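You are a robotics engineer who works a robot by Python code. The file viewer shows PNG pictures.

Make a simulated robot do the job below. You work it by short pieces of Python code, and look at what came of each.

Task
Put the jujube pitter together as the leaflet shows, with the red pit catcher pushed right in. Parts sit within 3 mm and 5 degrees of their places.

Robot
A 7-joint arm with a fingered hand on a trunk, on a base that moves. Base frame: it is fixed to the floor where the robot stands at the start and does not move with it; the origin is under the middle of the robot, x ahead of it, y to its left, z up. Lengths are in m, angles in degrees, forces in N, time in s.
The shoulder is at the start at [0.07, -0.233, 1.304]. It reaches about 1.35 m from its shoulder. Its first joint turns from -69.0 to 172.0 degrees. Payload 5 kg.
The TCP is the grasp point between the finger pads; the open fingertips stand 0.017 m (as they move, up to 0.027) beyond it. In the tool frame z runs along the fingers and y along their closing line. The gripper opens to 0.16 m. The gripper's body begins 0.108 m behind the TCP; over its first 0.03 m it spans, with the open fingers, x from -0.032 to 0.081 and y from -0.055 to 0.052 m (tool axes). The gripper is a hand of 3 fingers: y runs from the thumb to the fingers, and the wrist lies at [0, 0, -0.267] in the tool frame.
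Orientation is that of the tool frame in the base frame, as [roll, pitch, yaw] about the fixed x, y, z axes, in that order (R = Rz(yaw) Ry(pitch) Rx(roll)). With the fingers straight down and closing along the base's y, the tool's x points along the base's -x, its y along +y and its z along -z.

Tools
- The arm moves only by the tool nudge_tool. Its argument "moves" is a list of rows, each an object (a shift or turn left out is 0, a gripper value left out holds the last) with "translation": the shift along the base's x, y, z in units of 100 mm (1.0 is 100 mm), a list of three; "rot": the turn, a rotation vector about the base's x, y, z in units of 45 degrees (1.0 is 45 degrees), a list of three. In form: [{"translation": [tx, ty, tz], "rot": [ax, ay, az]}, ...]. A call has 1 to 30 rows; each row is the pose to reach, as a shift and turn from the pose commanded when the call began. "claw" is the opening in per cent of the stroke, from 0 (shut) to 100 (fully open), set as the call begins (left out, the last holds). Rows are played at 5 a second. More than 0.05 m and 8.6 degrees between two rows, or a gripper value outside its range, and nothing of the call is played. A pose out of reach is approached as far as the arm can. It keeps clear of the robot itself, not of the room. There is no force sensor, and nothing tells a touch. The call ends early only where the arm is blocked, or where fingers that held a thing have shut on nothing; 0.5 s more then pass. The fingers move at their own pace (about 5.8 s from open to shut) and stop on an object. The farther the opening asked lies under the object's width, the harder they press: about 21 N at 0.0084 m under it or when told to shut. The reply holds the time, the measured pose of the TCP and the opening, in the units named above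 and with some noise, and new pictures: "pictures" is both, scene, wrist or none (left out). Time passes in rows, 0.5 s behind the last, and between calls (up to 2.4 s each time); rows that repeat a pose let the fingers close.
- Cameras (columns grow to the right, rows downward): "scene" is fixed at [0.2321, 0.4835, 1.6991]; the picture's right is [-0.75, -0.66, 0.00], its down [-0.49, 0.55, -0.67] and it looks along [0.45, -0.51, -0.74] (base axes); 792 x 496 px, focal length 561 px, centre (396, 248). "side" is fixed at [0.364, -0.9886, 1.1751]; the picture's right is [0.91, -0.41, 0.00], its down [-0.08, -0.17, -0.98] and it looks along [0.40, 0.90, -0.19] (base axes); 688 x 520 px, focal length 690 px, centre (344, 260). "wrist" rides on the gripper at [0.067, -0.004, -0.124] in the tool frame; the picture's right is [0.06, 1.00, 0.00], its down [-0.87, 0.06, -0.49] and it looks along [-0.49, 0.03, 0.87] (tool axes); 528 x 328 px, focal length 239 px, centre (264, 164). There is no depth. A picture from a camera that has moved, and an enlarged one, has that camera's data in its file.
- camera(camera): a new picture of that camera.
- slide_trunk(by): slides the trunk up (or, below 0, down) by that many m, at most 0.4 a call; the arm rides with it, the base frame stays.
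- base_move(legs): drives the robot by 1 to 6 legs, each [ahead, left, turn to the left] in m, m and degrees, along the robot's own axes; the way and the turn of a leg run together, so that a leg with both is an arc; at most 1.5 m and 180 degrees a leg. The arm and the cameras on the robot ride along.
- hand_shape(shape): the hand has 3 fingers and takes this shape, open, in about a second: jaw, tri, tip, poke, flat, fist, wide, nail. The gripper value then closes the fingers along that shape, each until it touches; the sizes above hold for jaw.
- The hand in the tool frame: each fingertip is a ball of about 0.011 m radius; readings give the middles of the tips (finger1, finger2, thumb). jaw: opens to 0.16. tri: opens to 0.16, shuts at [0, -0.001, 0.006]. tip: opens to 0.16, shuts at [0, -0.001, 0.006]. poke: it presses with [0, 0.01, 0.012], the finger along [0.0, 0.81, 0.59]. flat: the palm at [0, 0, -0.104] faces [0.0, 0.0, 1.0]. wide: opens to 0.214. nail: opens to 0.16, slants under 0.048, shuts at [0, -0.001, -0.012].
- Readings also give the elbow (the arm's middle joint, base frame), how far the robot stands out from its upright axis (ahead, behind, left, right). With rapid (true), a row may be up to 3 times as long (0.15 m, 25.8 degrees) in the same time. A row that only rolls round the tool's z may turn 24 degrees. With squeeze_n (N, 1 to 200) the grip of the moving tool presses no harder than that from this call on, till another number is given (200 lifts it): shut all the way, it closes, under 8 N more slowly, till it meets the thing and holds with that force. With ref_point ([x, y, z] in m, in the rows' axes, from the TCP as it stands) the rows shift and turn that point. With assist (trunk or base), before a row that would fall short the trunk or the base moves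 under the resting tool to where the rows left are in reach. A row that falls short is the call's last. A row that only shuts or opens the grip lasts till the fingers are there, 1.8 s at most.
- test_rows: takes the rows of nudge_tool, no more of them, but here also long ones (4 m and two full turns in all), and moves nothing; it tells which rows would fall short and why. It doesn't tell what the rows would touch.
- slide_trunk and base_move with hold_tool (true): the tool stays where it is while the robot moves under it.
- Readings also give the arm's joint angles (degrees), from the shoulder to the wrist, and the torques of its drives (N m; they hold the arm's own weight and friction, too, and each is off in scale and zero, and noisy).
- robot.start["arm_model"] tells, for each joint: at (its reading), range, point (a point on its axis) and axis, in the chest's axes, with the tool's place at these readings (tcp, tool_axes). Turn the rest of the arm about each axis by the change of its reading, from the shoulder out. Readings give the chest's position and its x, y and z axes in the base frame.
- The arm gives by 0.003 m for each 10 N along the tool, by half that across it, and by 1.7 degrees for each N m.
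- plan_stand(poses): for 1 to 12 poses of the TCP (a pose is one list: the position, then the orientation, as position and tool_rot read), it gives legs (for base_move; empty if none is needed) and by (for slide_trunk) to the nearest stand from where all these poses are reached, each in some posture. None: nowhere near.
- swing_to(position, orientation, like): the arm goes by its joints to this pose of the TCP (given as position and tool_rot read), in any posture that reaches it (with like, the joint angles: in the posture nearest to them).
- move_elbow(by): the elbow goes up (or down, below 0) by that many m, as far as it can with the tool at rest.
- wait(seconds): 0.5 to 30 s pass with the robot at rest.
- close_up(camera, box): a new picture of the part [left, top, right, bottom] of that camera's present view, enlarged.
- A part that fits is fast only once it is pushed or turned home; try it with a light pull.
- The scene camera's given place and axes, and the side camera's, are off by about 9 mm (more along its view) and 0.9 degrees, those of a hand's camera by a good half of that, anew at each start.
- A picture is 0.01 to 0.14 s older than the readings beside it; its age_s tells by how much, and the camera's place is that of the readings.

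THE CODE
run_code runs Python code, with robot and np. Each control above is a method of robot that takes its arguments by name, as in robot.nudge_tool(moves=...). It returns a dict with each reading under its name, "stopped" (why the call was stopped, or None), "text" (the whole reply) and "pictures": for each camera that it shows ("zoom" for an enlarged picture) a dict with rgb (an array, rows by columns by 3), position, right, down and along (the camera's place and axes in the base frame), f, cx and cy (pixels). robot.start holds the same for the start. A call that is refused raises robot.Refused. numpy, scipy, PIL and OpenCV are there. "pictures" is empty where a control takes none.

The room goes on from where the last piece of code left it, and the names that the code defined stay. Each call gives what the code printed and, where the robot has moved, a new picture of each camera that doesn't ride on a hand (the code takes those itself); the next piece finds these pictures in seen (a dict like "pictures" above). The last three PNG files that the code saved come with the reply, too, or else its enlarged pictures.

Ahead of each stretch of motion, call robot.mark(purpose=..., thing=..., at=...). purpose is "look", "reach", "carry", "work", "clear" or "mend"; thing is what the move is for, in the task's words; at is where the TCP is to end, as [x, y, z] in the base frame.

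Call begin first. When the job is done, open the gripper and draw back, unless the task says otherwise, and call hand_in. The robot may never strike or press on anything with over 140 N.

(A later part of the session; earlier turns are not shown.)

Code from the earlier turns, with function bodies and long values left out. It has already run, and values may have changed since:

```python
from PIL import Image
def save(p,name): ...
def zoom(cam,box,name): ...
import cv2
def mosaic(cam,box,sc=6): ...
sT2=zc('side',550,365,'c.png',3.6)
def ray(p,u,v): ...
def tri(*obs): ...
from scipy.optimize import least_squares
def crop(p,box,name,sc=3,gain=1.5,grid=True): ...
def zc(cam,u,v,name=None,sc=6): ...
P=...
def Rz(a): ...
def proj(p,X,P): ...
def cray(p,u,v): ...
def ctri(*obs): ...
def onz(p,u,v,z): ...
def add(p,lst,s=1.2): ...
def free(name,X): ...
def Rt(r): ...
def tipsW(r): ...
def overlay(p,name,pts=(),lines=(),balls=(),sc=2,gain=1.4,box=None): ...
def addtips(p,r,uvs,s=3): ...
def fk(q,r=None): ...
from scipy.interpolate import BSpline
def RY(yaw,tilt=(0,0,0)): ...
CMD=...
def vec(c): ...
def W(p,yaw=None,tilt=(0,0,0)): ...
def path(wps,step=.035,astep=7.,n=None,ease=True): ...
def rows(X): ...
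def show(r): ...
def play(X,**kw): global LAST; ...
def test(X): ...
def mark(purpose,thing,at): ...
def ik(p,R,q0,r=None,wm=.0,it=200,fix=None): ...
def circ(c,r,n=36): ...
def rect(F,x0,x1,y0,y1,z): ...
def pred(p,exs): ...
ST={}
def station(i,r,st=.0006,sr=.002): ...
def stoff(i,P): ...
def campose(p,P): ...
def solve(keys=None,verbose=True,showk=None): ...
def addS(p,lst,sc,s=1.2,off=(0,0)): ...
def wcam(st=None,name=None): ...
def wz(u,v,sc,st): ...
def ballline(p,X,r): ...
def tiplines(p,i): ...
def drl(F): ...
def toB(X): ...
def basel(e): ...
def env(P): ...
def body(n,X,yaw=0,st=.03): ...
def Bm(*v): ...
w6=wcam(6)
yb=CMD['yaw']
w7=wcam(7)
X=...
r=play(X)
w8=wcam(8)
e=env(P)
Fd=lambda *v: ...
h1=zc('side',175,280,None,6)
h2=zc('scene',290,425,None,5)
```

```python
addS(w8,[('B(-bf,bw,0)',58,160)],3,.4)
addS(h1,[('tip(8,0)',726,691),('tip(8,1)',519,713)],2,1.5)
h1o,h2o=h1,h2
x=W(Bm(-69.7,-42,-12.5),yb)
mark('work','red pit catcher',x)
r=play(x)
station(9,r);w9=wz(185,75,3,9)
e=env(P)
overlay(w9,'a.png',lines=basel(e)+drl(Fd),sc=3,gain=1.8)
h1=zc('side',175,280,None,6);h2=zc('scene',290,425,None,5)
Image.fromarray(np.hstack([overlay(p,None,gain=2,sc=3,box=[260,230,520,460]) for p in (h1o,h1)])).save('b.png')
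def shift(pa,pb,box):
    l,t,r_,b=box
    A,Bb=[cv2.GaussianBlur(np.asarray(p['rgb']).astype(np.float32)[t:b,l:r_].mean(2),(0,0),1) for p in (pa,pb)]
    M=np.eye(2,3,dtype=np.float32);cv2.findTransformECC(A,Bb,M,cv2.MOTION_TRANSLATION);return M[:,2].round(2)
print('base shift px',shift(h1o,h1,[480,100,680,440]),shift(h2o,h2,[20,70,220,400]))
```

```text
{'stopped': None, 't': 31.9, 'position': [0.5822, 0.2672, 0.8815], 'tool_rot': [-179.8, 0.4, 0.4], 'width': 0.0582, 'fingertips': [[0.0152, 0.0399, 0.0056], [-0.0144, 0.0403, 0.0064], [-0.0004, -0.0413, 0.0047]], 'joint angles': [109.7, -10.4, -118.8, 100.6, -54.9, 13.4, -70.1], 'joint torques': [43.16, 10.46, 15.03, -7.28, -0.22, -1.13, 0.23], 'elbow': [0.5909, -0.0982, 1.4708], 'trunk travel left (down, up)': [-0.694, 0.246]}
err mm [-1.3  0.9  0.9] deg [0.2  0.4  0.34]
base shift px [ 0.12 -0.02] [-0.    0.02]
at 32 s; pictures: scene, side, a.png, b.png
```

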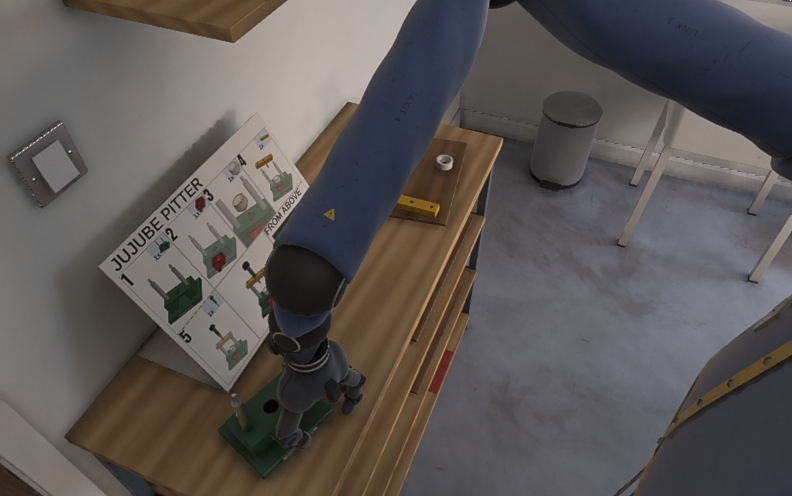

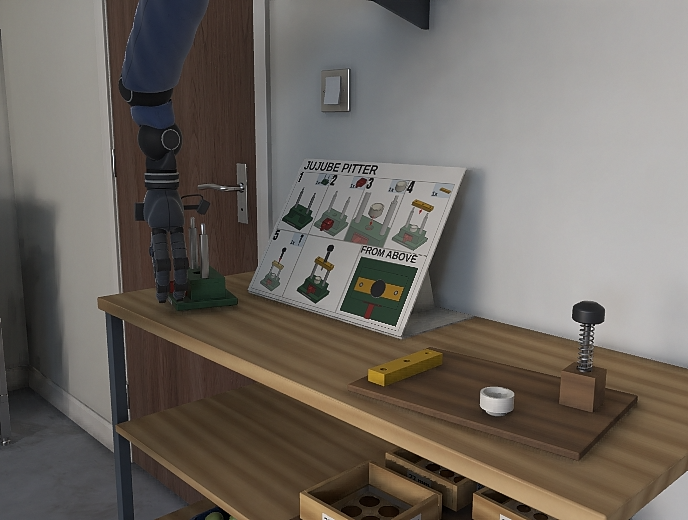

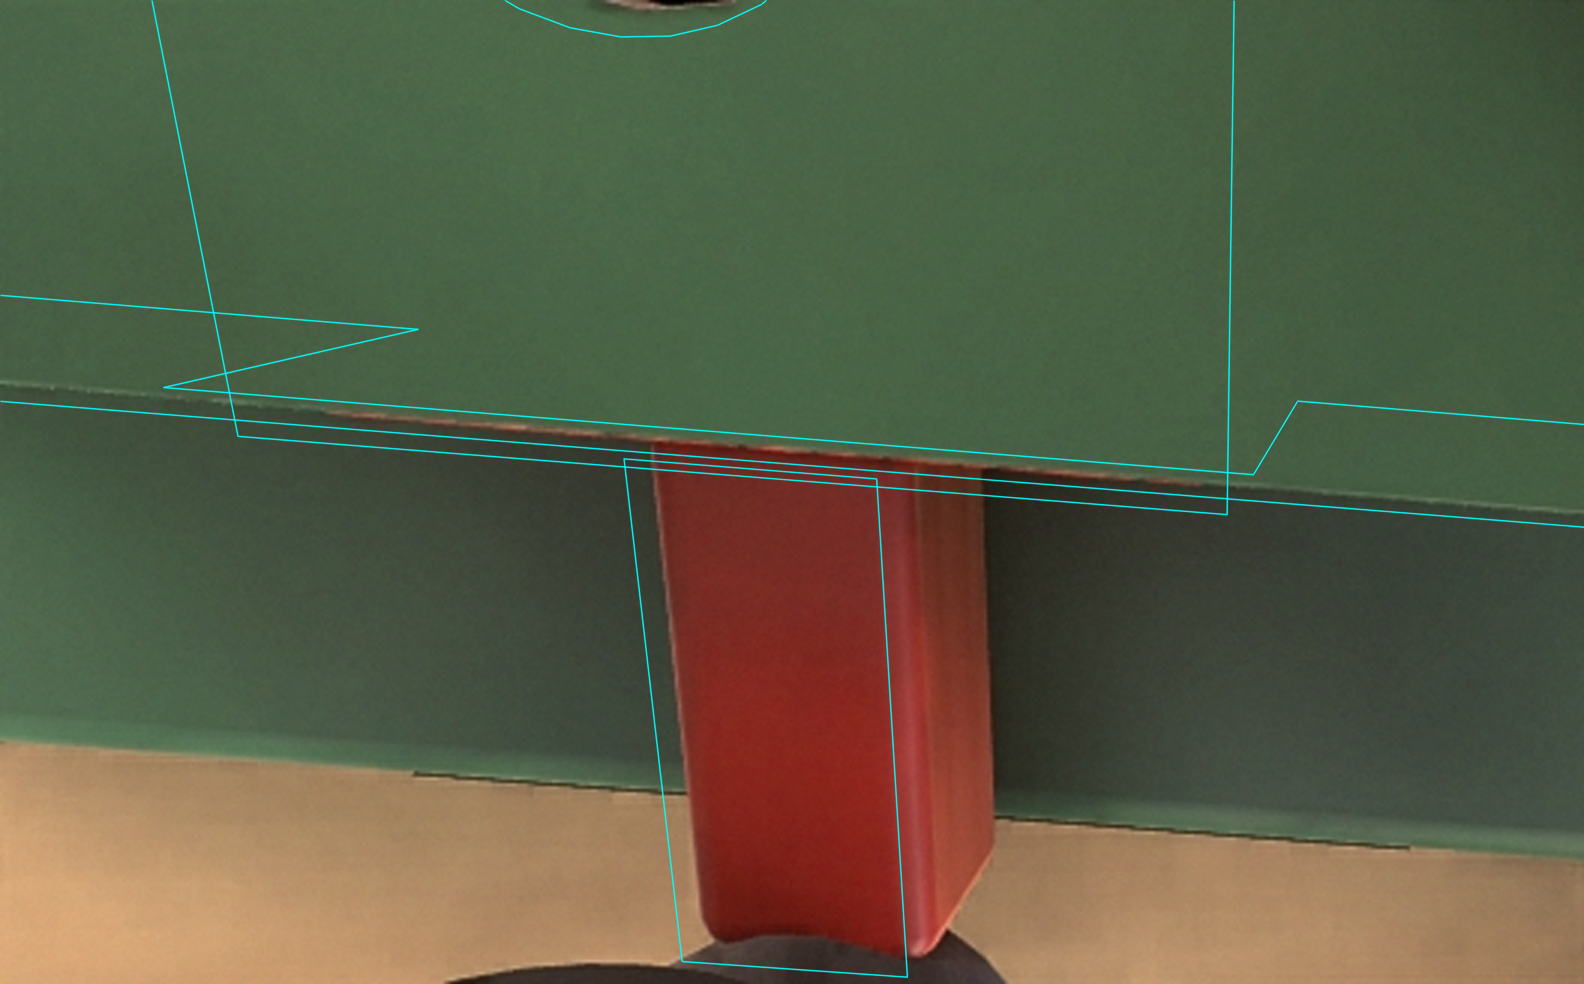

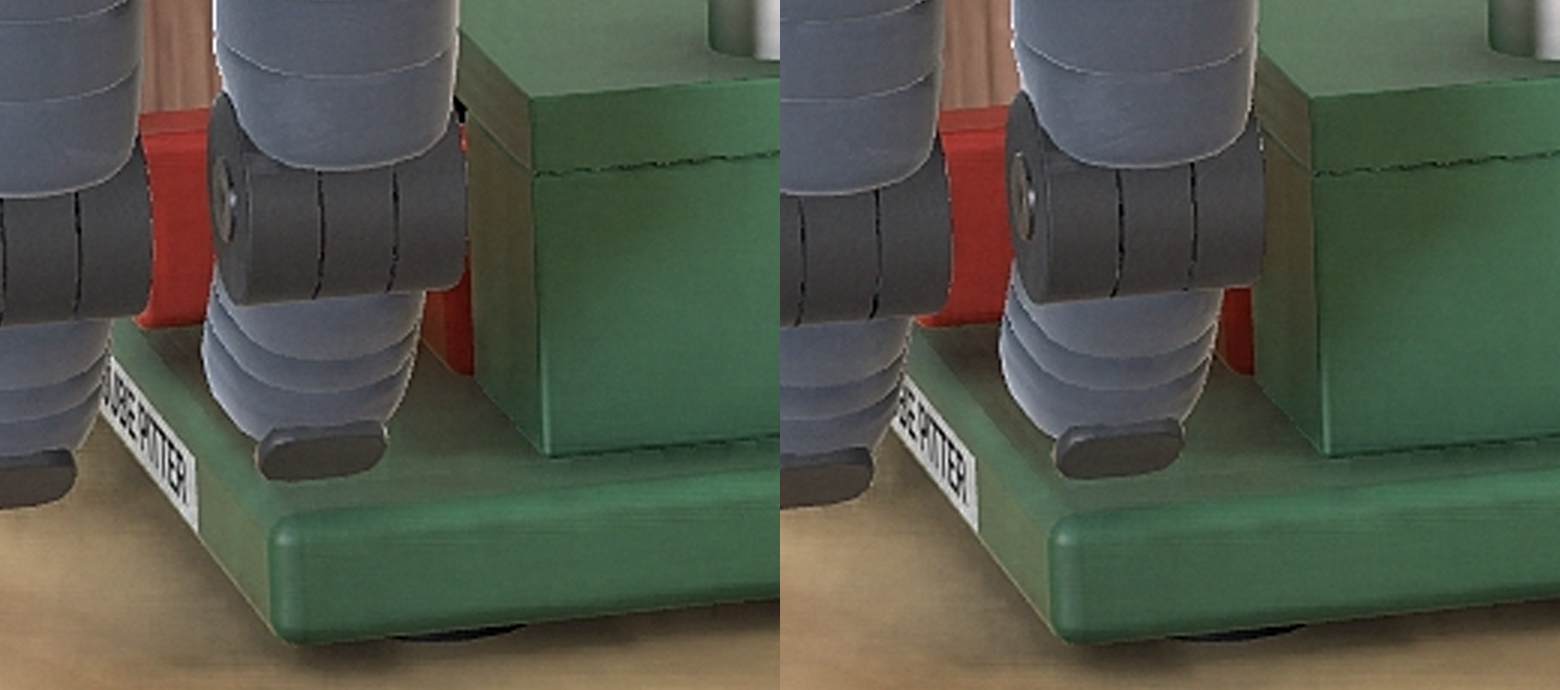

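```python
solve(showk=('B','C','ch','Tz','wrist','s6','s7','s8'))
e=env(P)
# cup size from the start enlargement
def diam(p,u0,u1,v,X):
    out=[]
    for u in (u0,u1):
        o,d=cray(p,u,v);n=np.cross(d,[0,0,1]);n/=np.linalg.norm(n);out.append((X-o)@n)
    return np.round(np.array(out)*1e3,1)
print('cup',diam(sT2,92.5,215.5,380,e['C'](0,0,0)),'spigot',diam(sT2,113,189.5,428,e['C'](0,0,0)),'knob',diam(sT2,423,541,85,e['K'](0,0,0)))
yc=215.
ty=RY(yc).as_matrix()[:,1]
g=e['C'](0,0,P['ch']+.0008)-.002*ty
p0=CMD['p'].copy()
mark('clear','red pit catcher',p0+[-.03,-.03,.04])
X=path([W(p0+[-.04,0,.012]),W([.54,.14,.96],335),W([.69,-.18,.97],260),W(g+[-.005,.005,.085],yc),W(g,yc)],step=.042,astep=7.8)
print(len(X));print(X[:,:4].round(3));test(X)
```

```text
Bx=654.0±0.6, By=307.0±0.6, Bz=893.3±0.5, Ba=-5.0±1.8, Tz=849.2±0.5, Cx=839.1±0.6, Cy=-381.7±0.6, ch=23.7±0.3, wristx=-0.5±0.5, wristy=6.4±0.4, wristz=7.5±0.4, wrista=6.3±2.0, wristb=9.2±2.1, wristc=0.9±1.8, s6x=-0.6±0.5, s6y=0.6±0.6, s6z=0.1±0.5, s6a=0.4±2.0, s6b=-0.6±2.0, s6c=0.7±1.7, s7x=0.0±0.9, s7y=0.0±0.9, s7z=0.0±0.9, s7a=-0.0±2.0, s7b=-0.0±2.0, s7c=-0.0±2.0, s8x=-0.5±0.5, s8y=0.7±0.6, s8z=-0.4±0.5, s8a=-0.3±1.9, s8b=0.5±2.0, s8c=-3.3±2.3
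scene None B(-bf,-bw,-bh) [ 2.8 -1. ]
scene None Dr(dl+hl,hw,ht) [-0.2 -3.9]
side None Dr(dl+hl,hw,ht) [-3.3  0.2]
side None tip(8,1) [3.7 0.4]
cost 77.93509374678929 180
cup [ 19.2 -19. ] spigot [ 12.1 -11.8] knob [ 18.2 -17.6]
24
[[ 5.71000e-01  2.64000e-01  8.85000e-01  3.59703e+02]
 [ 5.53000e-01  2.50000e-01  8.98000e-01  3.56891e+02]
 [ 5.43000e-01  2.17000e-01  9.19000e-01  3.50365e+02]
 [ 5.43000e-01  1.82000e-01  9.36000e-01  3.43135e+02]
 [ 5.50000e-01  1.47000e-01  9.46000e-01  3.35661e+02]
 [ 5.60000e-01  1.13000e-01  9.53000e-01  3.28186e+02]
 [ 5.72000e-01  8.00000e-02  9.58000e-01  3.20711e+02]
 [ 5.85000e-01  4.80000e-02  9.61000e-01  3.13237e+02]
 [ 5.99000e-01  1.50000e-02  9.63000e-01  3.05762e+02]
 [ 6.13000e-01 -1.70000e-02  9.65000e-01  2.98287e+02]
 [ 6.29000e-01 -4.90000e-02  9.66000e-01  2.90812e+02]
 [ 6.44000e-01 -8.10000e-02  9.67000e-01  2.83338e+02]
 [ 6.61000e-01 -1.13000e-01  9.67000e-01  2.75863e+02]
 [ 6.78000e-01 -1.45000e-01  9.67000e-01  2.68388e+02]
 [ 6.96000e-01 -1.77000e-01  9.67000e-01  2.60913e+02]
 [ 7.16000e-01 -2.09000e-01  9.67000e-01  2.53439e+02]
 [ 7.37000e-01 -2.42000e-01  9.66000e-01  2.45964e+02]
 [ 7.59000e-01 -2.75000e-01  9.65000e-01  2.38498e+02]
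 [ 7.83000e-01 -3.07000e-01  9.61000e-01  2.31196e+02]
 [ 8.06000e-01 -3.38000e-01  9.50000e-01  2.24248e+02]
 [ 8.26000e-01 -3.65000e-01  9.28000e-01  2.18447e+02]
 [ 8.36000e-01 -3.78000e-01  9.03000e-01  2.15803e+02]
 [ 8.39000e-01 -3.82000e-01  8.84000e-01  2.15082e+02]
 [ 8.40000e-01 -3.83000e-01  8.74000e-01  2.15000e+02]]
every row is in reach
fingertips at the last pose, as now bent (base frame): [[0.805, -0.359, 0.868], [0.83, -0.342, 0.868], [0.864, -0.418, 0.869]]
at 32 s; pictures: scene, side
```

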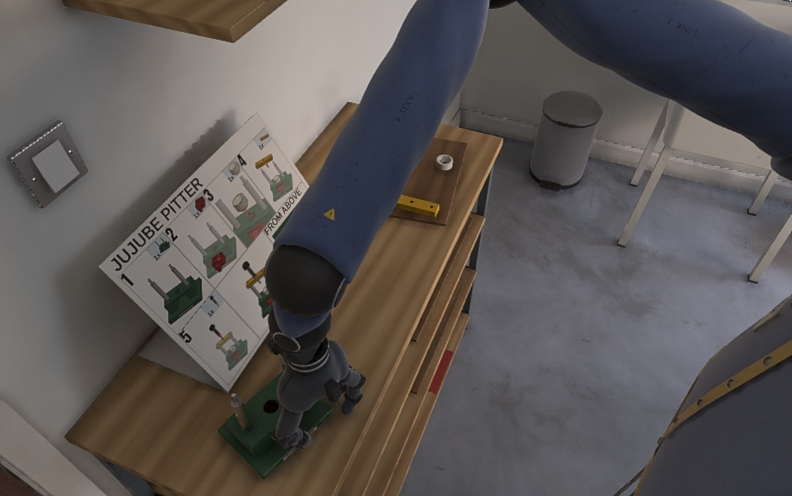

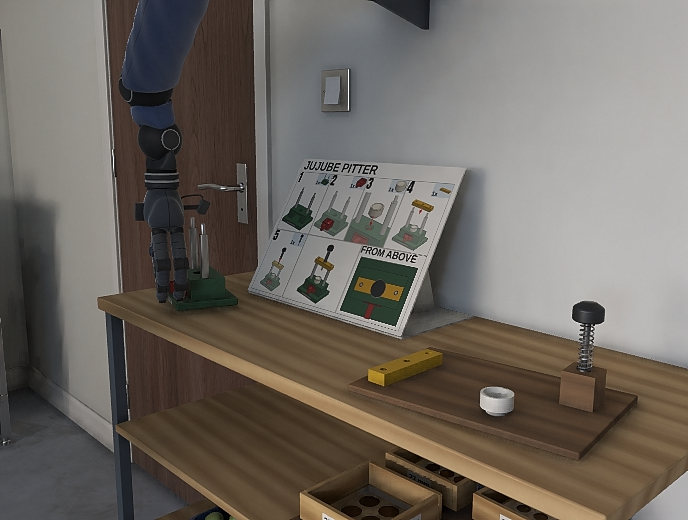

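```python
mark('reach','white cup',g)
X=path([W(p0+[-.04,0,.012]),W([.54,.14,.96],335),W([.69,-.18,.97],260),W(g+[0,0,.095],yc),W(g,yc)],step=.040,astep=7.6)
r=play(X)
station(10,r);wG=wz(265,135,2.2,10)
e=env(P);P['cr']=.019
overlay(wG,'a.png',lines=[circ(e['C'](0,0,P['ch']),P['cr'])]+tiplines(wG,10),sc=3,gain=1.1)
h1=zc('side',495,385,None,6);cB2=zc('scene',277,410,None,4)
overlay(h1,'b.png',lines=[circ(e['C'](0,0,P['ch']),P['cr'])]+tiplines(h1,10),gain=1.2);overlay(cB2,'c.png',lines=basel(e)+drl(Fd),gain=2)
```

```text
{'stopped': None, 't': 38.0, 'position': [0.8408, -0.3834, 0.8745], 'tool_rot': [179.8, -0.1, -145.0], 'width': 0.058, 'fingertips': [[0.0152, 0.0399, 0.0056], [-0.0144, 0.0403, 0.0064], [-0.0001, -0.0418, 0.0058]], 'joint angles': [105.2, 42.4, -124.3, 88.2, -66.5, 11.8, 10.0], 'joint torques': [45.49, -6.04, 17.74, -3.56, 0.16, 0.05, 0.09], 'elbow': [0.4965, -0.5888, 1.3966], 'trunk travel left (down, up)': [-0.694, 0.246]}
err mm [ 0.5 -0.1  0.8] deg [ 0.11  0.2  -0.  ]
at 38 s; pictures: scene, side, a.png, b.png, c.png
```

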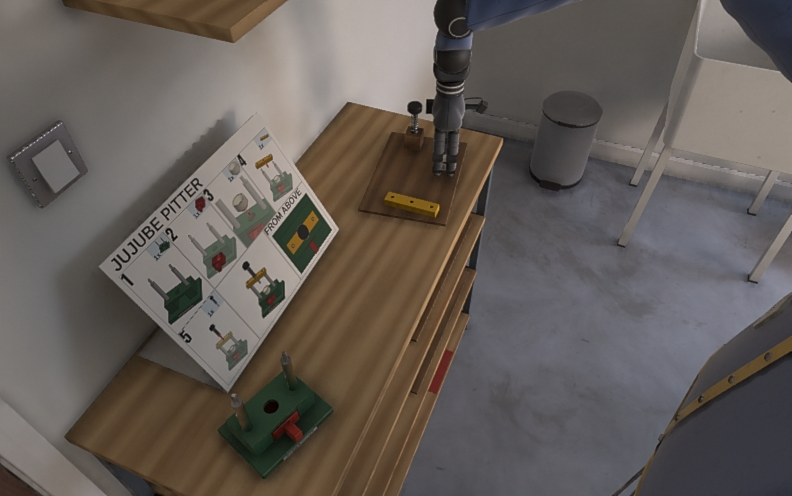

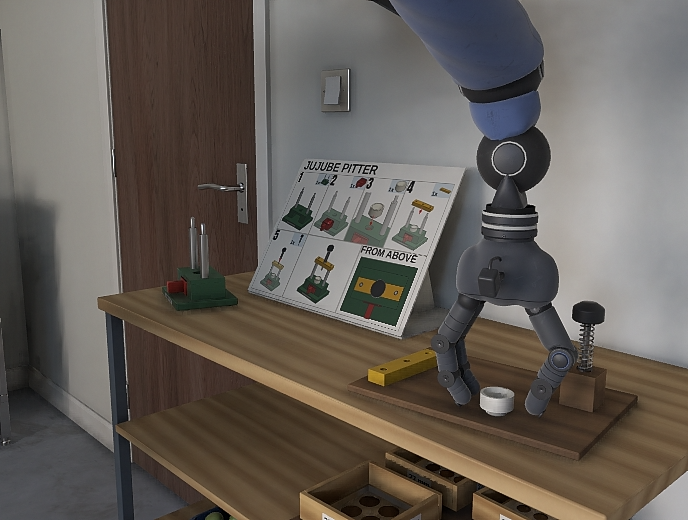

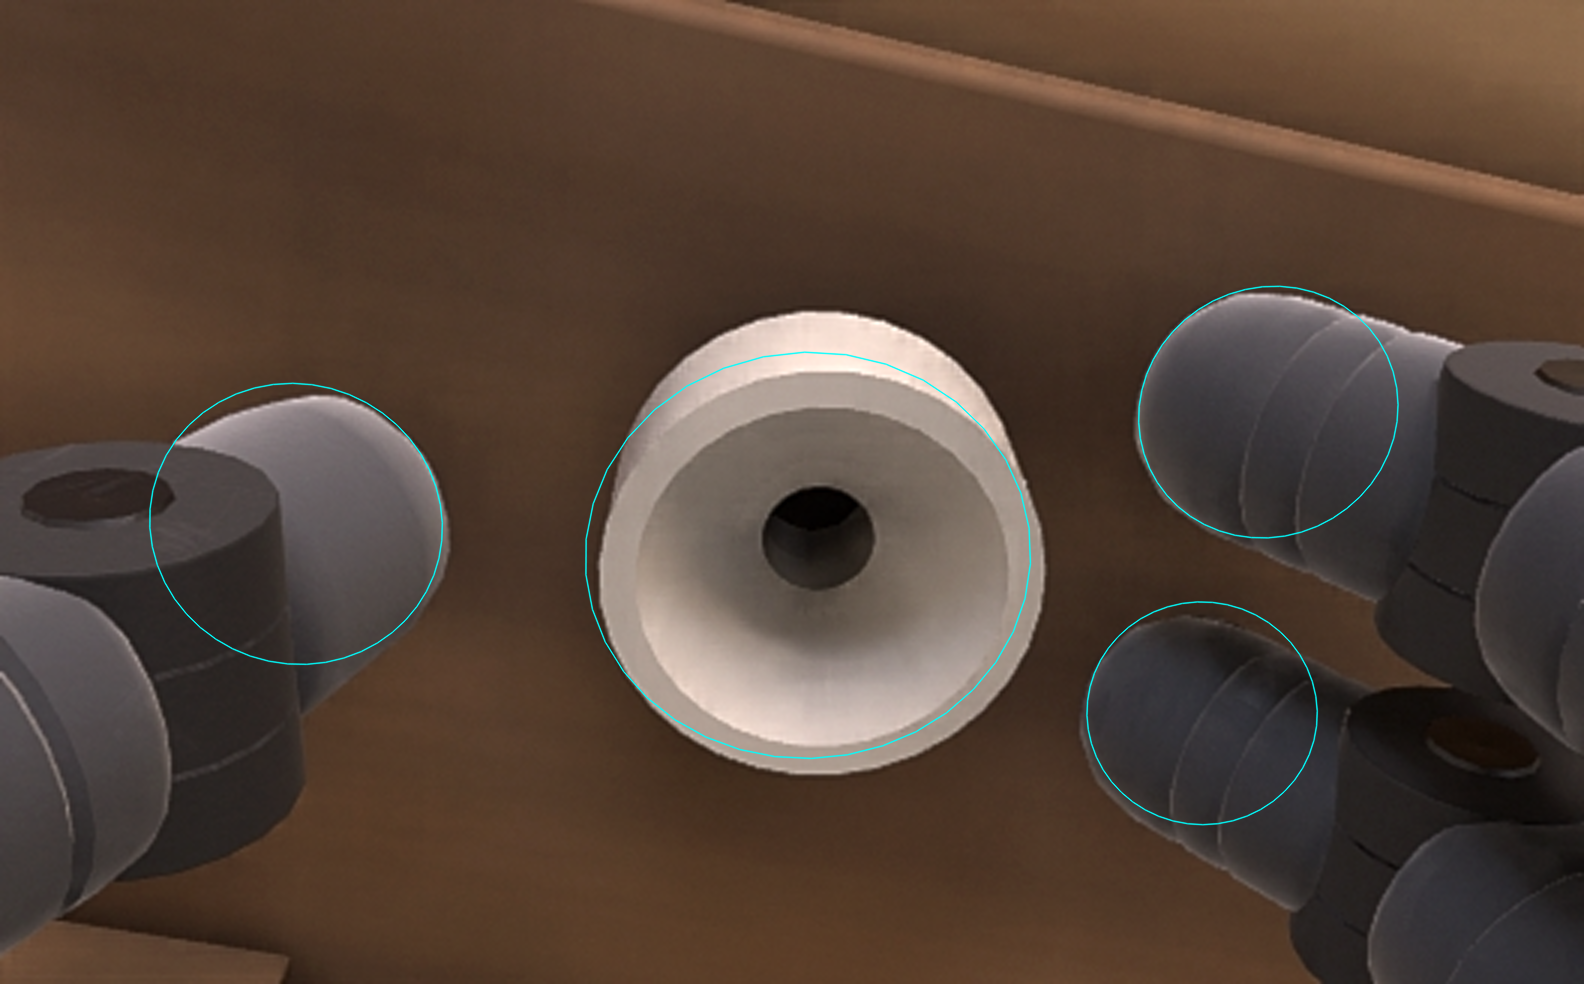

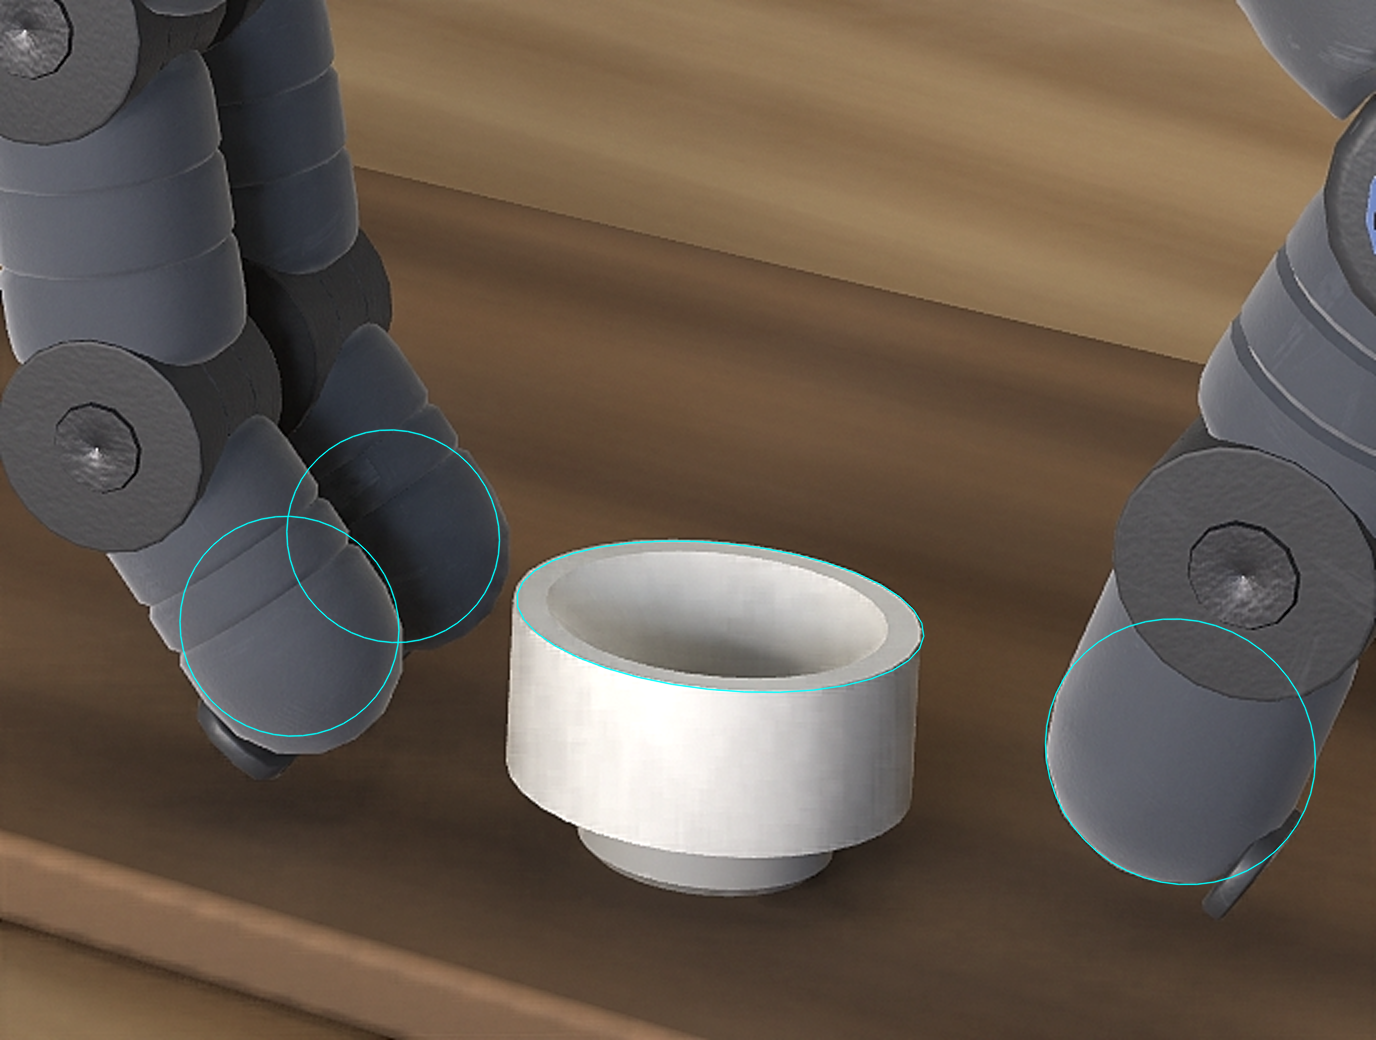

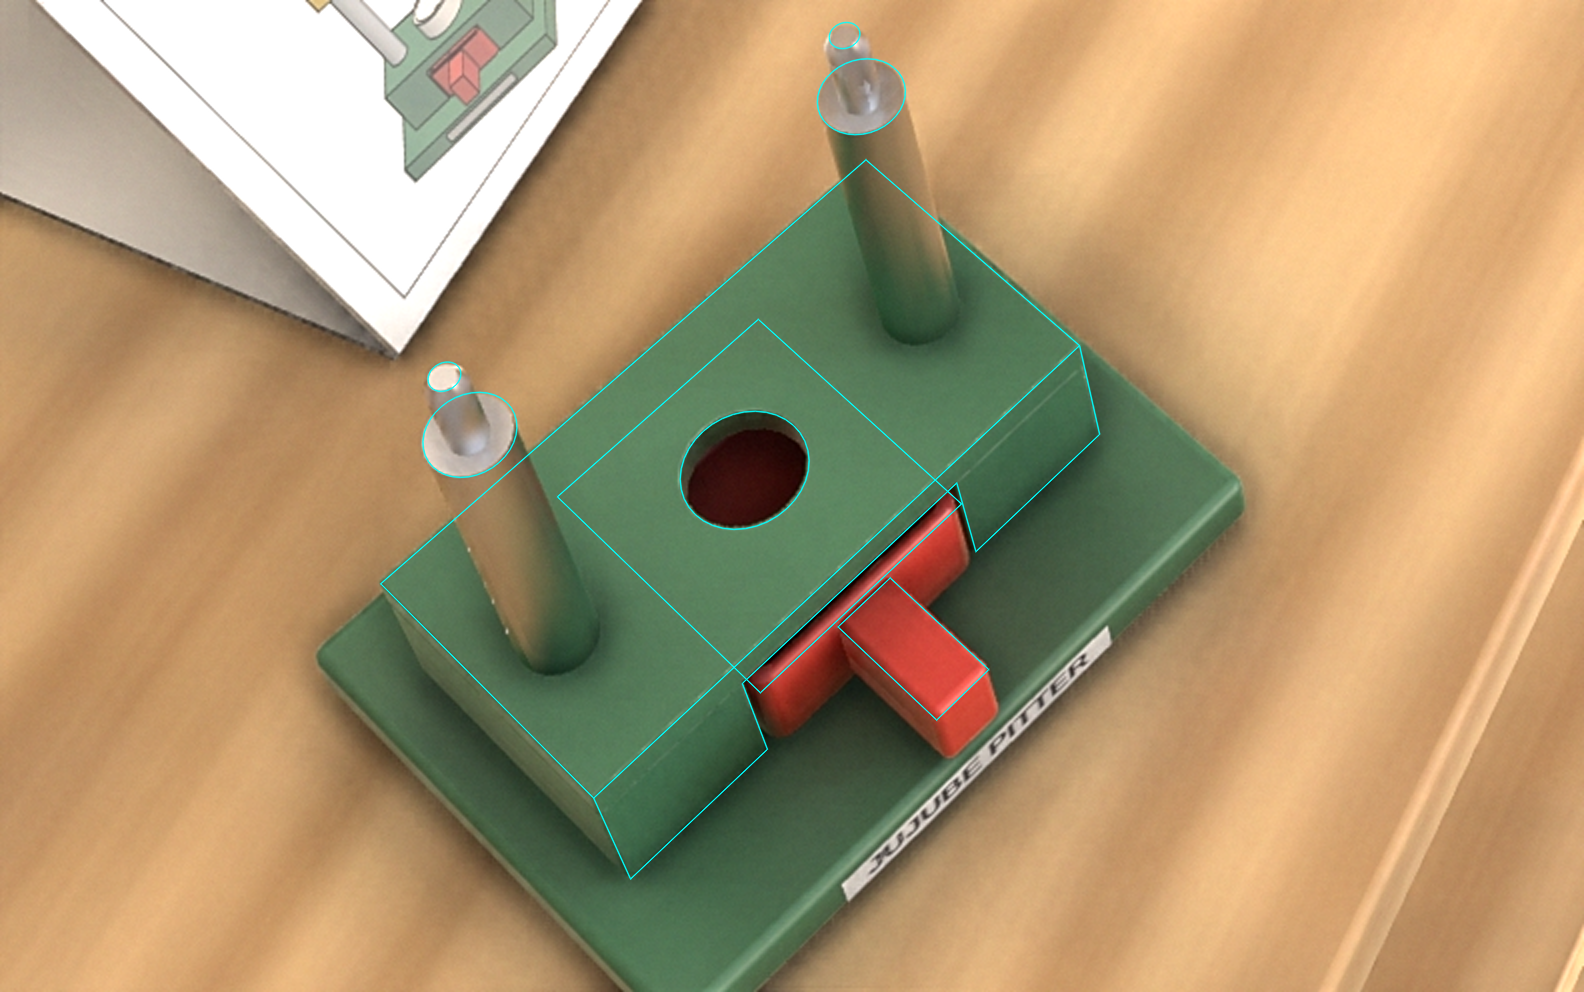

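```python
r=play(vec(CMD),claw=13,squeeze_n=10)
station(11,r);wH=wz(265,135,2.6,11)
e=env(P)
overlay(wH,'a.png',lines=[circ(e['C'](0,0,P['ch']),P['cr'])]+tiplines(wH,11),sc=3,gain=1.1)
h1=zc('side',495,385,None,6)
overlay(h1,'b.png',lines=[circ(e['C'](0,0,P['ch']),P['cr'])]+tiplines(h1,11),gain=1.2)
```

```text
{'stopped': None, 't': 39.1, 'position': [0.8408, -0.3835, 0.8742], 'tool_rot': [179.7, -0.1, -145.0], 'width': 0.0317, 'fingertips': [[0.0148, 0.0259, 0.0064], [-0.0151, 0.0252, 0.006], [-0.0001, -0.0261, 0.0046]], 'joint angles': [105.2, 42.4, -124.3, 88.2, -66.5, 11.8, 10.0], 'joint torques': [46.58, -6.64, 18.48, -2.63, 0.17, 0.01, 0.19], 'elbow': [0.4965, -0.5888, 1.3966], 'trunk travel left (down, up)': [-0.694, 0.246]}
err mm [ 0.5 -0.2  0.5] deg [ 0.19  0.25 -0.  ]
at 39 s; pictures: scene, side, a.png, b.png
```

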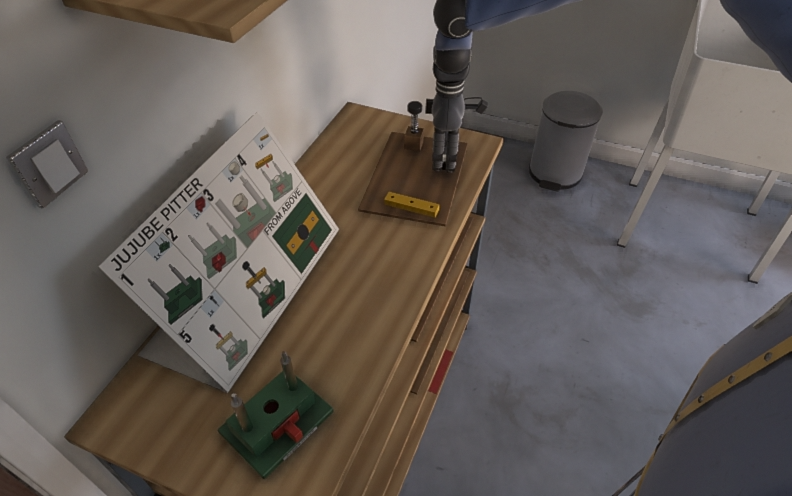

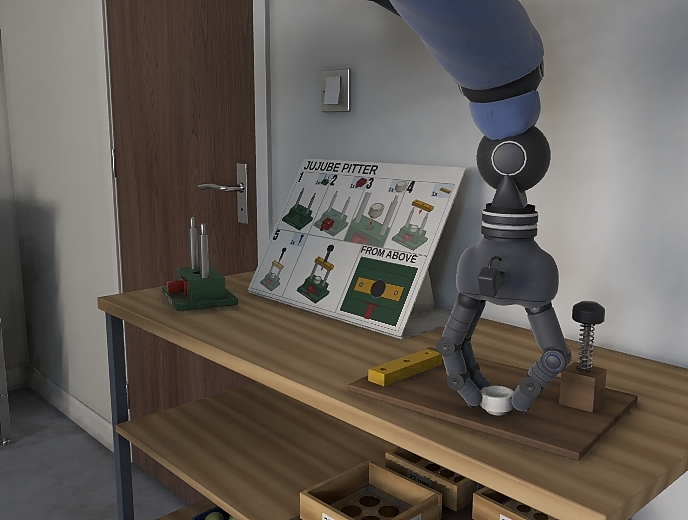

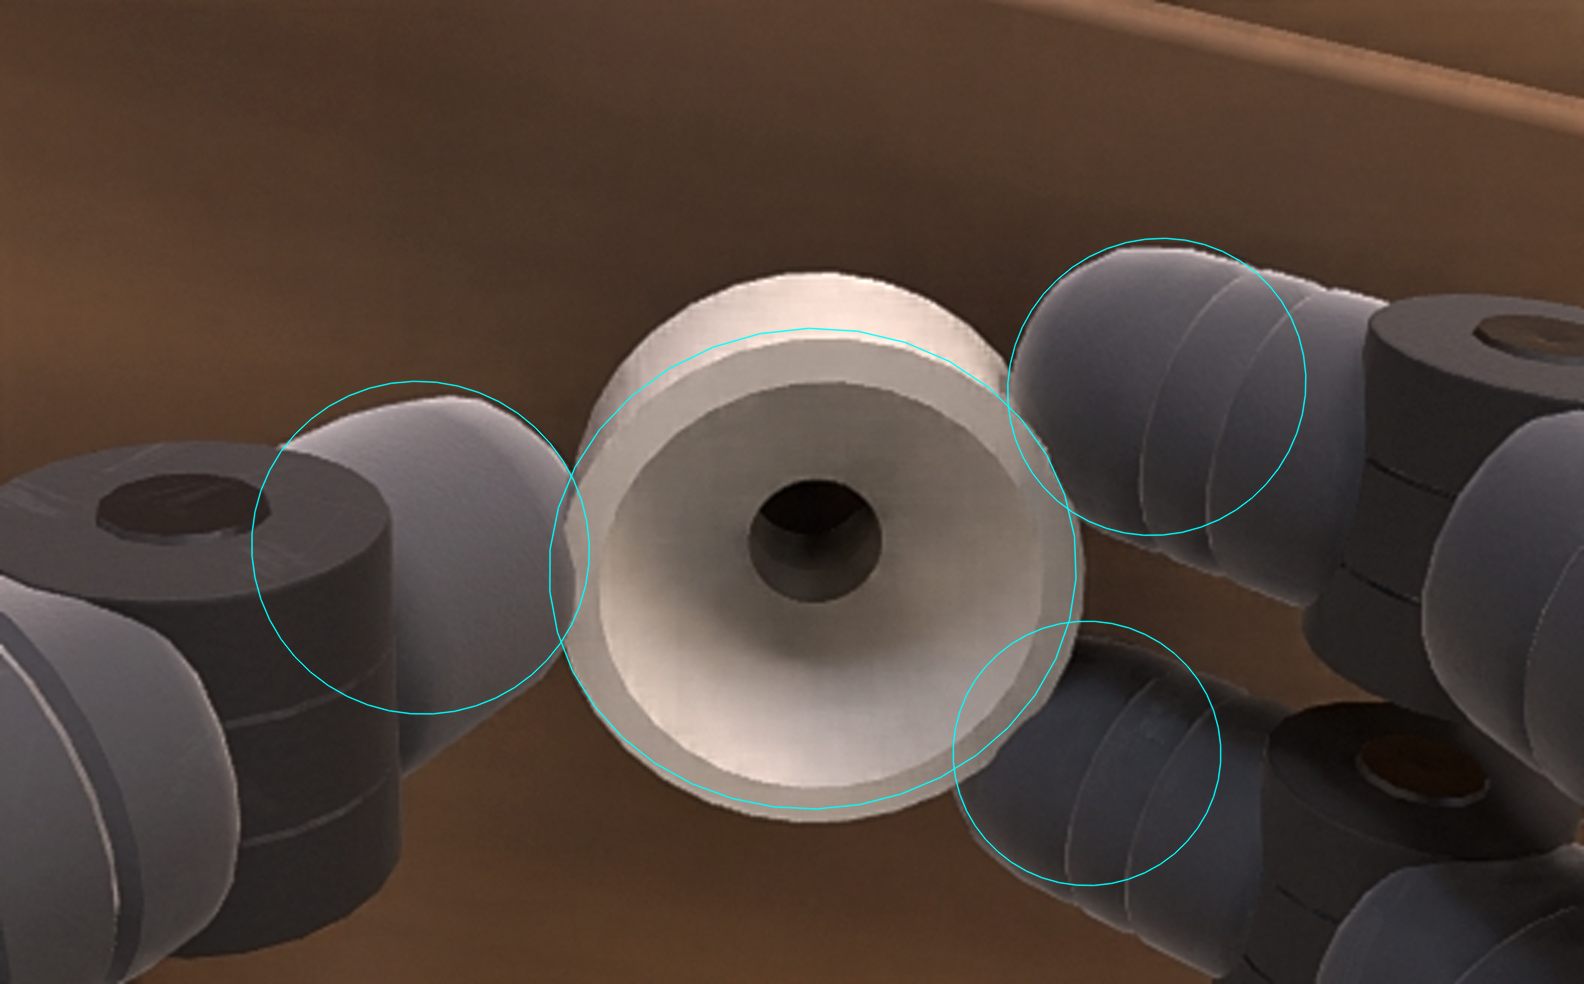

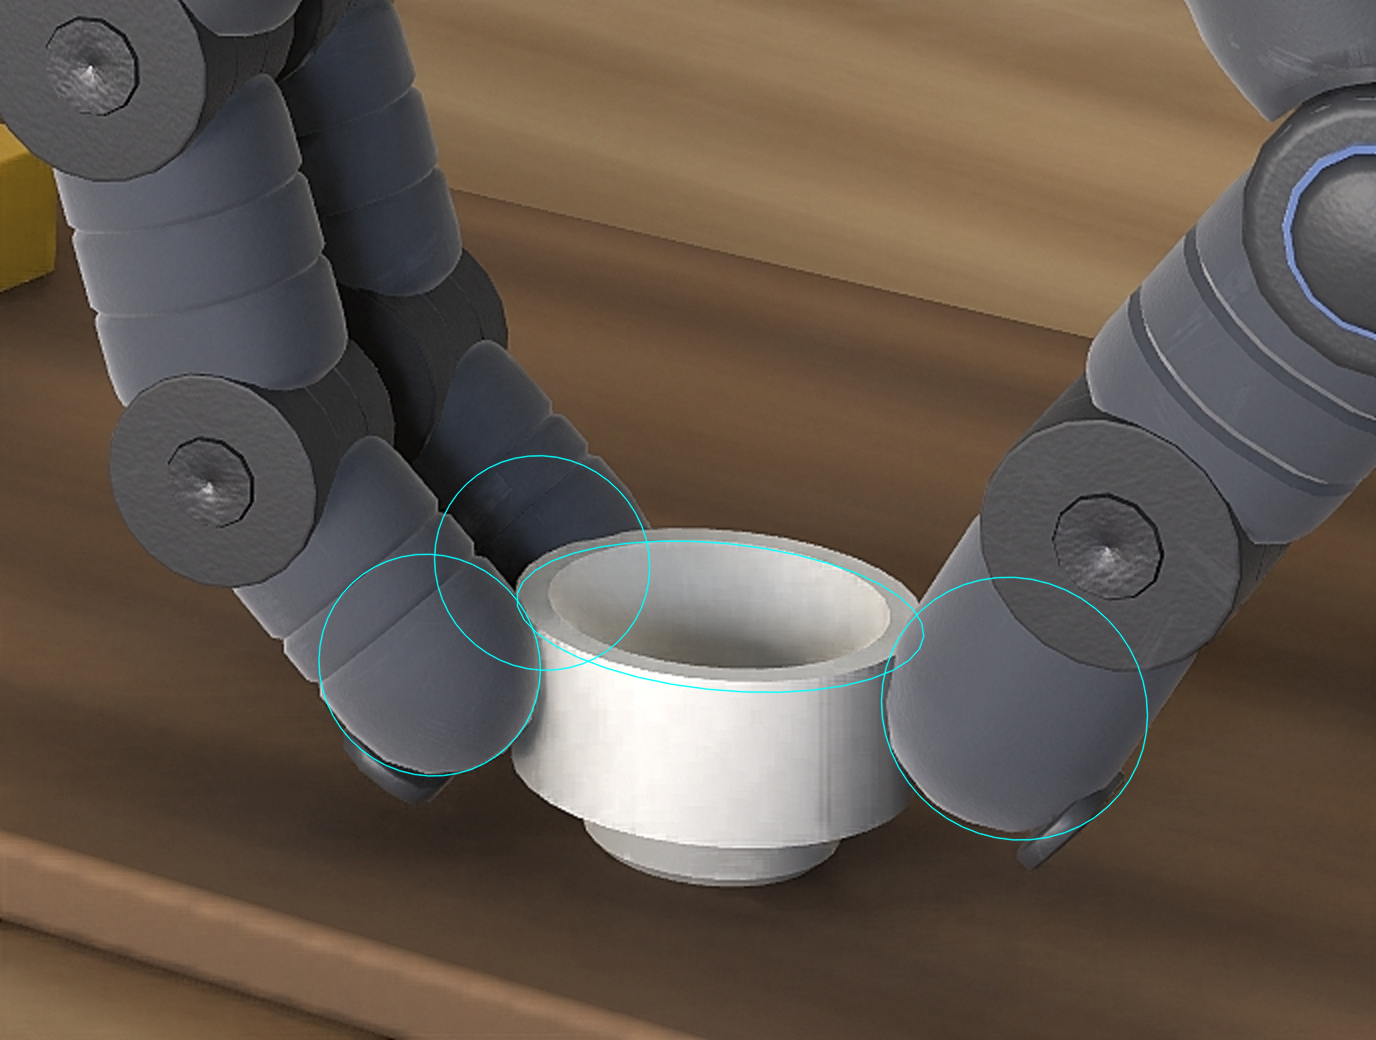

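```python
e=env(P)
def tool_pt(i,X):
    t,Q=stoff(i,P);return (Q@ST[i]['R']).T@(X-ST[i]['p']-t)
# ellipse/edge fitting helpers
from scipy.ndimage import map_coordinates
def edgepts(p,pts,w=6,thr=3,closed=False):
    im=cv2.GaussianBlur(np.asarray(p['rgb']).astype(np.float32),(0,0),.8)
    uv=proj(p,np.array(pts),P);t=np.gradient(uv,axis=0);t/=np.linalg.norm(t,axis=1)[:,None];n=np.c_[-t[:,1],t[:,0]]
    s=np.arange(-w,w+.01,.25);out=[]
    for i,(a,nn,tt) in enumerate(zip(uv,n,t)):
        if not(w<a[0]<im.shape[1]-w and w<a[1]<im.shape[0]-w):continue
        pr=0
        for k in (-1,0,1):
            q=a+k*tt+s[:,None]*nn
            pr=pr+np.stack([map_coordinates(im[...,c],[q[:,1],q[:,0]],order=1) for c in range(3)],1)/3
        gr=np.linalg.norm(pr[4:]-pr[:-4],axis=1);j=gr.argmax()
        if gr[j]>thr and 0<j<len(gr)-1: out.append((i,a+s[j+2]*nn,nn))
    return out
def fitcircle(p,c,r,w=6,axes=np.eye(3)[:2],sel=None,it=3,R=np.eye(3)):
    c=np.array(c,float);a=np.linspace(0,2*np.pi,120,endpoint=False);ring=np.c_[np.cos(a),np.sin(a),0*a]@R.T
    for k in range(it):
        E=edgepts(p,c+r*ring,w if k==0 else 3)
        if sel is not None: E=[x for x in E if sel(np.degrees(a[x[0]]))]
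        I=[x[0] for x in E];U=np.array([x[1] for x in E]);N=np.array([x[2] for x in E])
        o=least_squares(lambda x:((proj(p,c+x@axes+r*ring[I],P)-U)*N).sum(1),np.zeros(len(axes)),loss='cauchy',f_scale=.7,x_scale=.001)
        c=c+o.x@axes
    return c,int((np.abs(o.fun)<1).sum())
c,n=fitcircle(wH,onz(wH,273,193,P['Tz']+P['ch']+.001),.019,axes=np.eye(3))
cupT=tool_pt(11,c);print(c,n,cupT)
yp=270+np.degrees(P['Ba'])
h=Bm(0,0,23.7+5)-RY(yp).as_matrix()@cupT
p0=CMD['p'].copy()
mark('carry','white cup',h-[0,0,.01])
X=path([W(p0+[0,0,.09]),W([.67,-.02,1.03],245),W([h[0],h[1]+.002,1.075],yp),W([h[0],h[1],.99],yp),W(h,yp)],step=.040)
print(X[:,:4].round(3));test(X)
```

```text
[ 0.83918079 -0.38101308  0.87400132] 100 [-0.00010041  0.00296483  0.00021403]
[[ 8.40000e-01 -3.82000e-01  8.87000e-01  2.15079e+02]
 [ 8.36000e-01 -3.75000e-01  9.11000e-01  2.15725e+02]
 [ 8.25000e-01 -3.51000e-01  9.39000e-01  2.17631e+02]
 [ 8.11000e-01 -3.22000e-01  9.59000e-01  2.20082e+02]
 [ 7.96000e-01 -2.89000e-01  9.74000e-01  2.22749e+02]
 [ 7.81000e-01 -2.56000e-01  9.85000e-01  2.25512e+02]
 [ 7.65000e-01 -2.22000e-01  9.93000e-01  2.28324e+02]
 [ 7.49000e-01 -1.88000e-01  9.99000e-01  2.31164e+02]
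 [ 7.33000e-01 -1.53000e-01  1.00600e+00  2.34023e+02]
 [ 7.20000e-01 -1.17000e-01  1.01200e+00  2.36898e+02]
 [ 7.07000e-01 -8.10000e-02  1.01800e+00  2.39787e+02]
 [ 6.95000e-01 -4.50000e-02  1.02400e+00  2.42688e+02]
 [ 6.86000e-01 -8.00000e-03  1.03000e+00  2.45597e+02]
 [ 6.77000e-01  2.90000e-02  1.03600e+00  2.48508e+02]
 [ 6.71000e-01  6.60000e-02  1.04100e+00  2.51416e+02]
 [ 6.66000e-01  1.04000e-01  1.04700e+00  2.54315e+02]
 [ 6.64000e-01  1.42000e-01  1.05200e+00  2.57195e+02]
 [ 6.62000e-01  1.80000e-01  1.05700e+00  2.60068e+02]
 [ 6.61000e-01  2.19000e-01  1.06000e+00  2.62956e+02]
 [ 6.59000e-01  2.57000e-01  1.06000e+00  2.65857e+02]
 [ 6.58000e-01  2.95000e-01  1.05200e+00  2.68690e+02]
 [ 6.57000e-01  3.08000e-01  1.01900e+00  2.69715e+02]
 [ 6.57000e-01  3.07000e-01  9.80000e-01  2.69715e+02]
 [ 6.57000e-01  3.07000e-01  9.51000e-01  2.69715e+02]
 [ 6.57000e-01  3.07000e-01  9.32000e-01  2.69715e+02]
 [ 6.57000e-01  3.07000e-01  9.22000e-01  2.69715e+02]]
every row is in reach
fingertips at the last pose, as now bent (base frame): [[0.631, 0.292, 0.916], [0.632, 0.322, 0.916], [0.683, 0.307, 0.918]]
at 39 s; pictures: scene, side
```

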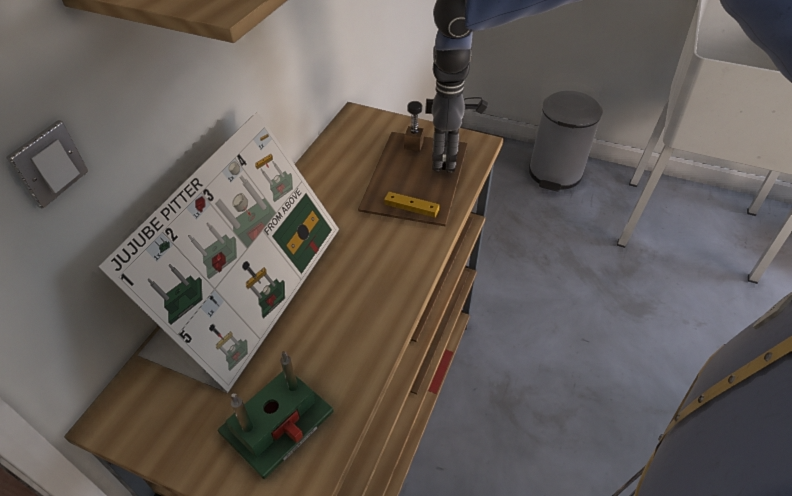

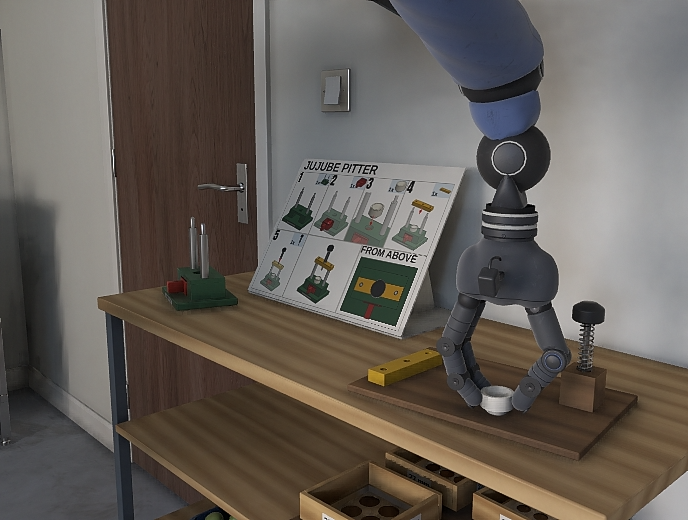

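```python
def path(wps,step=.042,astep=7.6,acc=.013,n=None):
    """smooth B-spline with speed and acceleration limits (per row)"""
    C=np.array([vec(CMD)]+list(wps));k=min(2,len(C)-1)
    kn=np.r_[[0]*k,np.linspace(0,1,len(C)-k+1),[1]*k]
    X=BSpline(kn,C,k)(np.linspace(0,1,1500))
    d=np.diff(X,axis=0);dl=np.linalg.norm(d[:,:3],axis=1)+1e-9;da=np.linalg.norm(d[:,3:],axis=1)+1e-12
    t=d[:,:3]/dl[:,None];kap=np.linalg.norm(np.gradient(t,axis=0),axis=1)/dl+1e-9
    v=np.minimum(np.minimum(step,astep*dl/da),np.sqrt(acc/kap))
    v[0]=min(v[0],np.sqrt(acc*dl[0]));v[-1]=min(v[-1],np.sqrt(acc*dl[-1]))
    for i in range(1,len(v)): v[i]=min(v[i],np.sqrt(v[i-1]**2+2*acc*dl[i]))
    for i in range(len(v)-2,-1,-1): v[i]=min(v[i],np.sqrt(v[i+1]**2+2*.7*acc*dl[i]))
    s=np.r_[0,np.cumsum(dl/v)];n=n or int(np.ceil(s[-1]))
    u=np.arange(1,n+1)/n*s[-1]
    return np.array([np.interp(u,s,X[:,j]) for j in range(7)]).T
X=path([W(p0+[0,0,.08]),W([.645,-.02,1.03],245),W([h[0],h[1],1.075],yp),W([h[0],h[1],.99],yp),W(h,yp)],step=.047,acc=.014)
print(len(X));print(X[-12:,:4].round(3))
assert len(X)<=30
r=play(X)
station(12,r);w12=wcam(12)
e=env(P)
def cupl(i):
    c=e['TL'](i,*cupT);return [circ(c,.019),circ(c-[0,0,.0175],.019),circ(c-[0,0,.0237],.012)]
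overlay(w12,'a.png',lines=basel(e)+cupl(12)[:1],sc=3,gain=1.4)
h1=zc('side',200,262,None,6);h2=zc('scene',272,400,None,5)
overlay(h1,'b.png',lines=basel(e)+cupl(12),gain=1.8);overlay(h2,'c.png',lines=basel(e)+cupl(12),gain=2)
```

```text
26
[[6.51000e-01 1.30000e-01 1.05100e+00 2.56310e+02]
 [6.52000e-01 1.75000e-01 1.05600e+00 2.59723e+02]
 [6.54000e-01 2.20000e-01 1.06000e+00 2.63127e+02]
 [6.55000e-01 2.58000e-01 1.06000e+00 2.66032e+02]
 [6.56000e-01 2.87000e-01 1.05400e+00 2.68201e+02]
 [6.57000e-01 3.03000e-01 1.04300e+00 2.69454e+02]
 [6.57000e-01 3.07000e-01 1.02800e+00 2.69715e+02]
 [6.57000e-01 3.07000e-01 1.00100e+00 2.69715e+02]
 [6.57000e-01 3.07000e-01 9.68000e-01 2.69715e+02]
 [6.57000e-01 3.07000e-01 9.43000e-01 2.69715e+02]
 [6.57000e-01 3.07000e-01 9.28000e-01 2.69715e+02]
 [6.57000e-01 3.07000e-01 9.22000e-01 2.69715e+02]]
{'stopped': None, 't': 45.3, 'position': [0.6582, 0.3082, 0.9234], 'tool_rot': [179.8, 0.0, -90.5], 'width': 0.0305, 'fingertips': [[0.0146, 0.0255, 0.0063], [-0.0156, 0.0238, 0.0063], [-0.0001, -0.0261, 0.0046]], 'joint angles': [106.9, -11.4, -113.2, 87.2, -64.2, 17.6, 9.7], 'joint torques': [44.43, 8.12, 16.56, -4.99, 0.27, -0.05, 0.02], 'elbow': [0.5969, -0.0903, 1.449], 'trunk travel left (down, up)': [-0.694, 0.246]}
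err mm [1.2 1.3 1.1] deg [ 0.    0.2  -0.22]
at 45 s; pictures: scene, side, a.png, b.png, c.png
```

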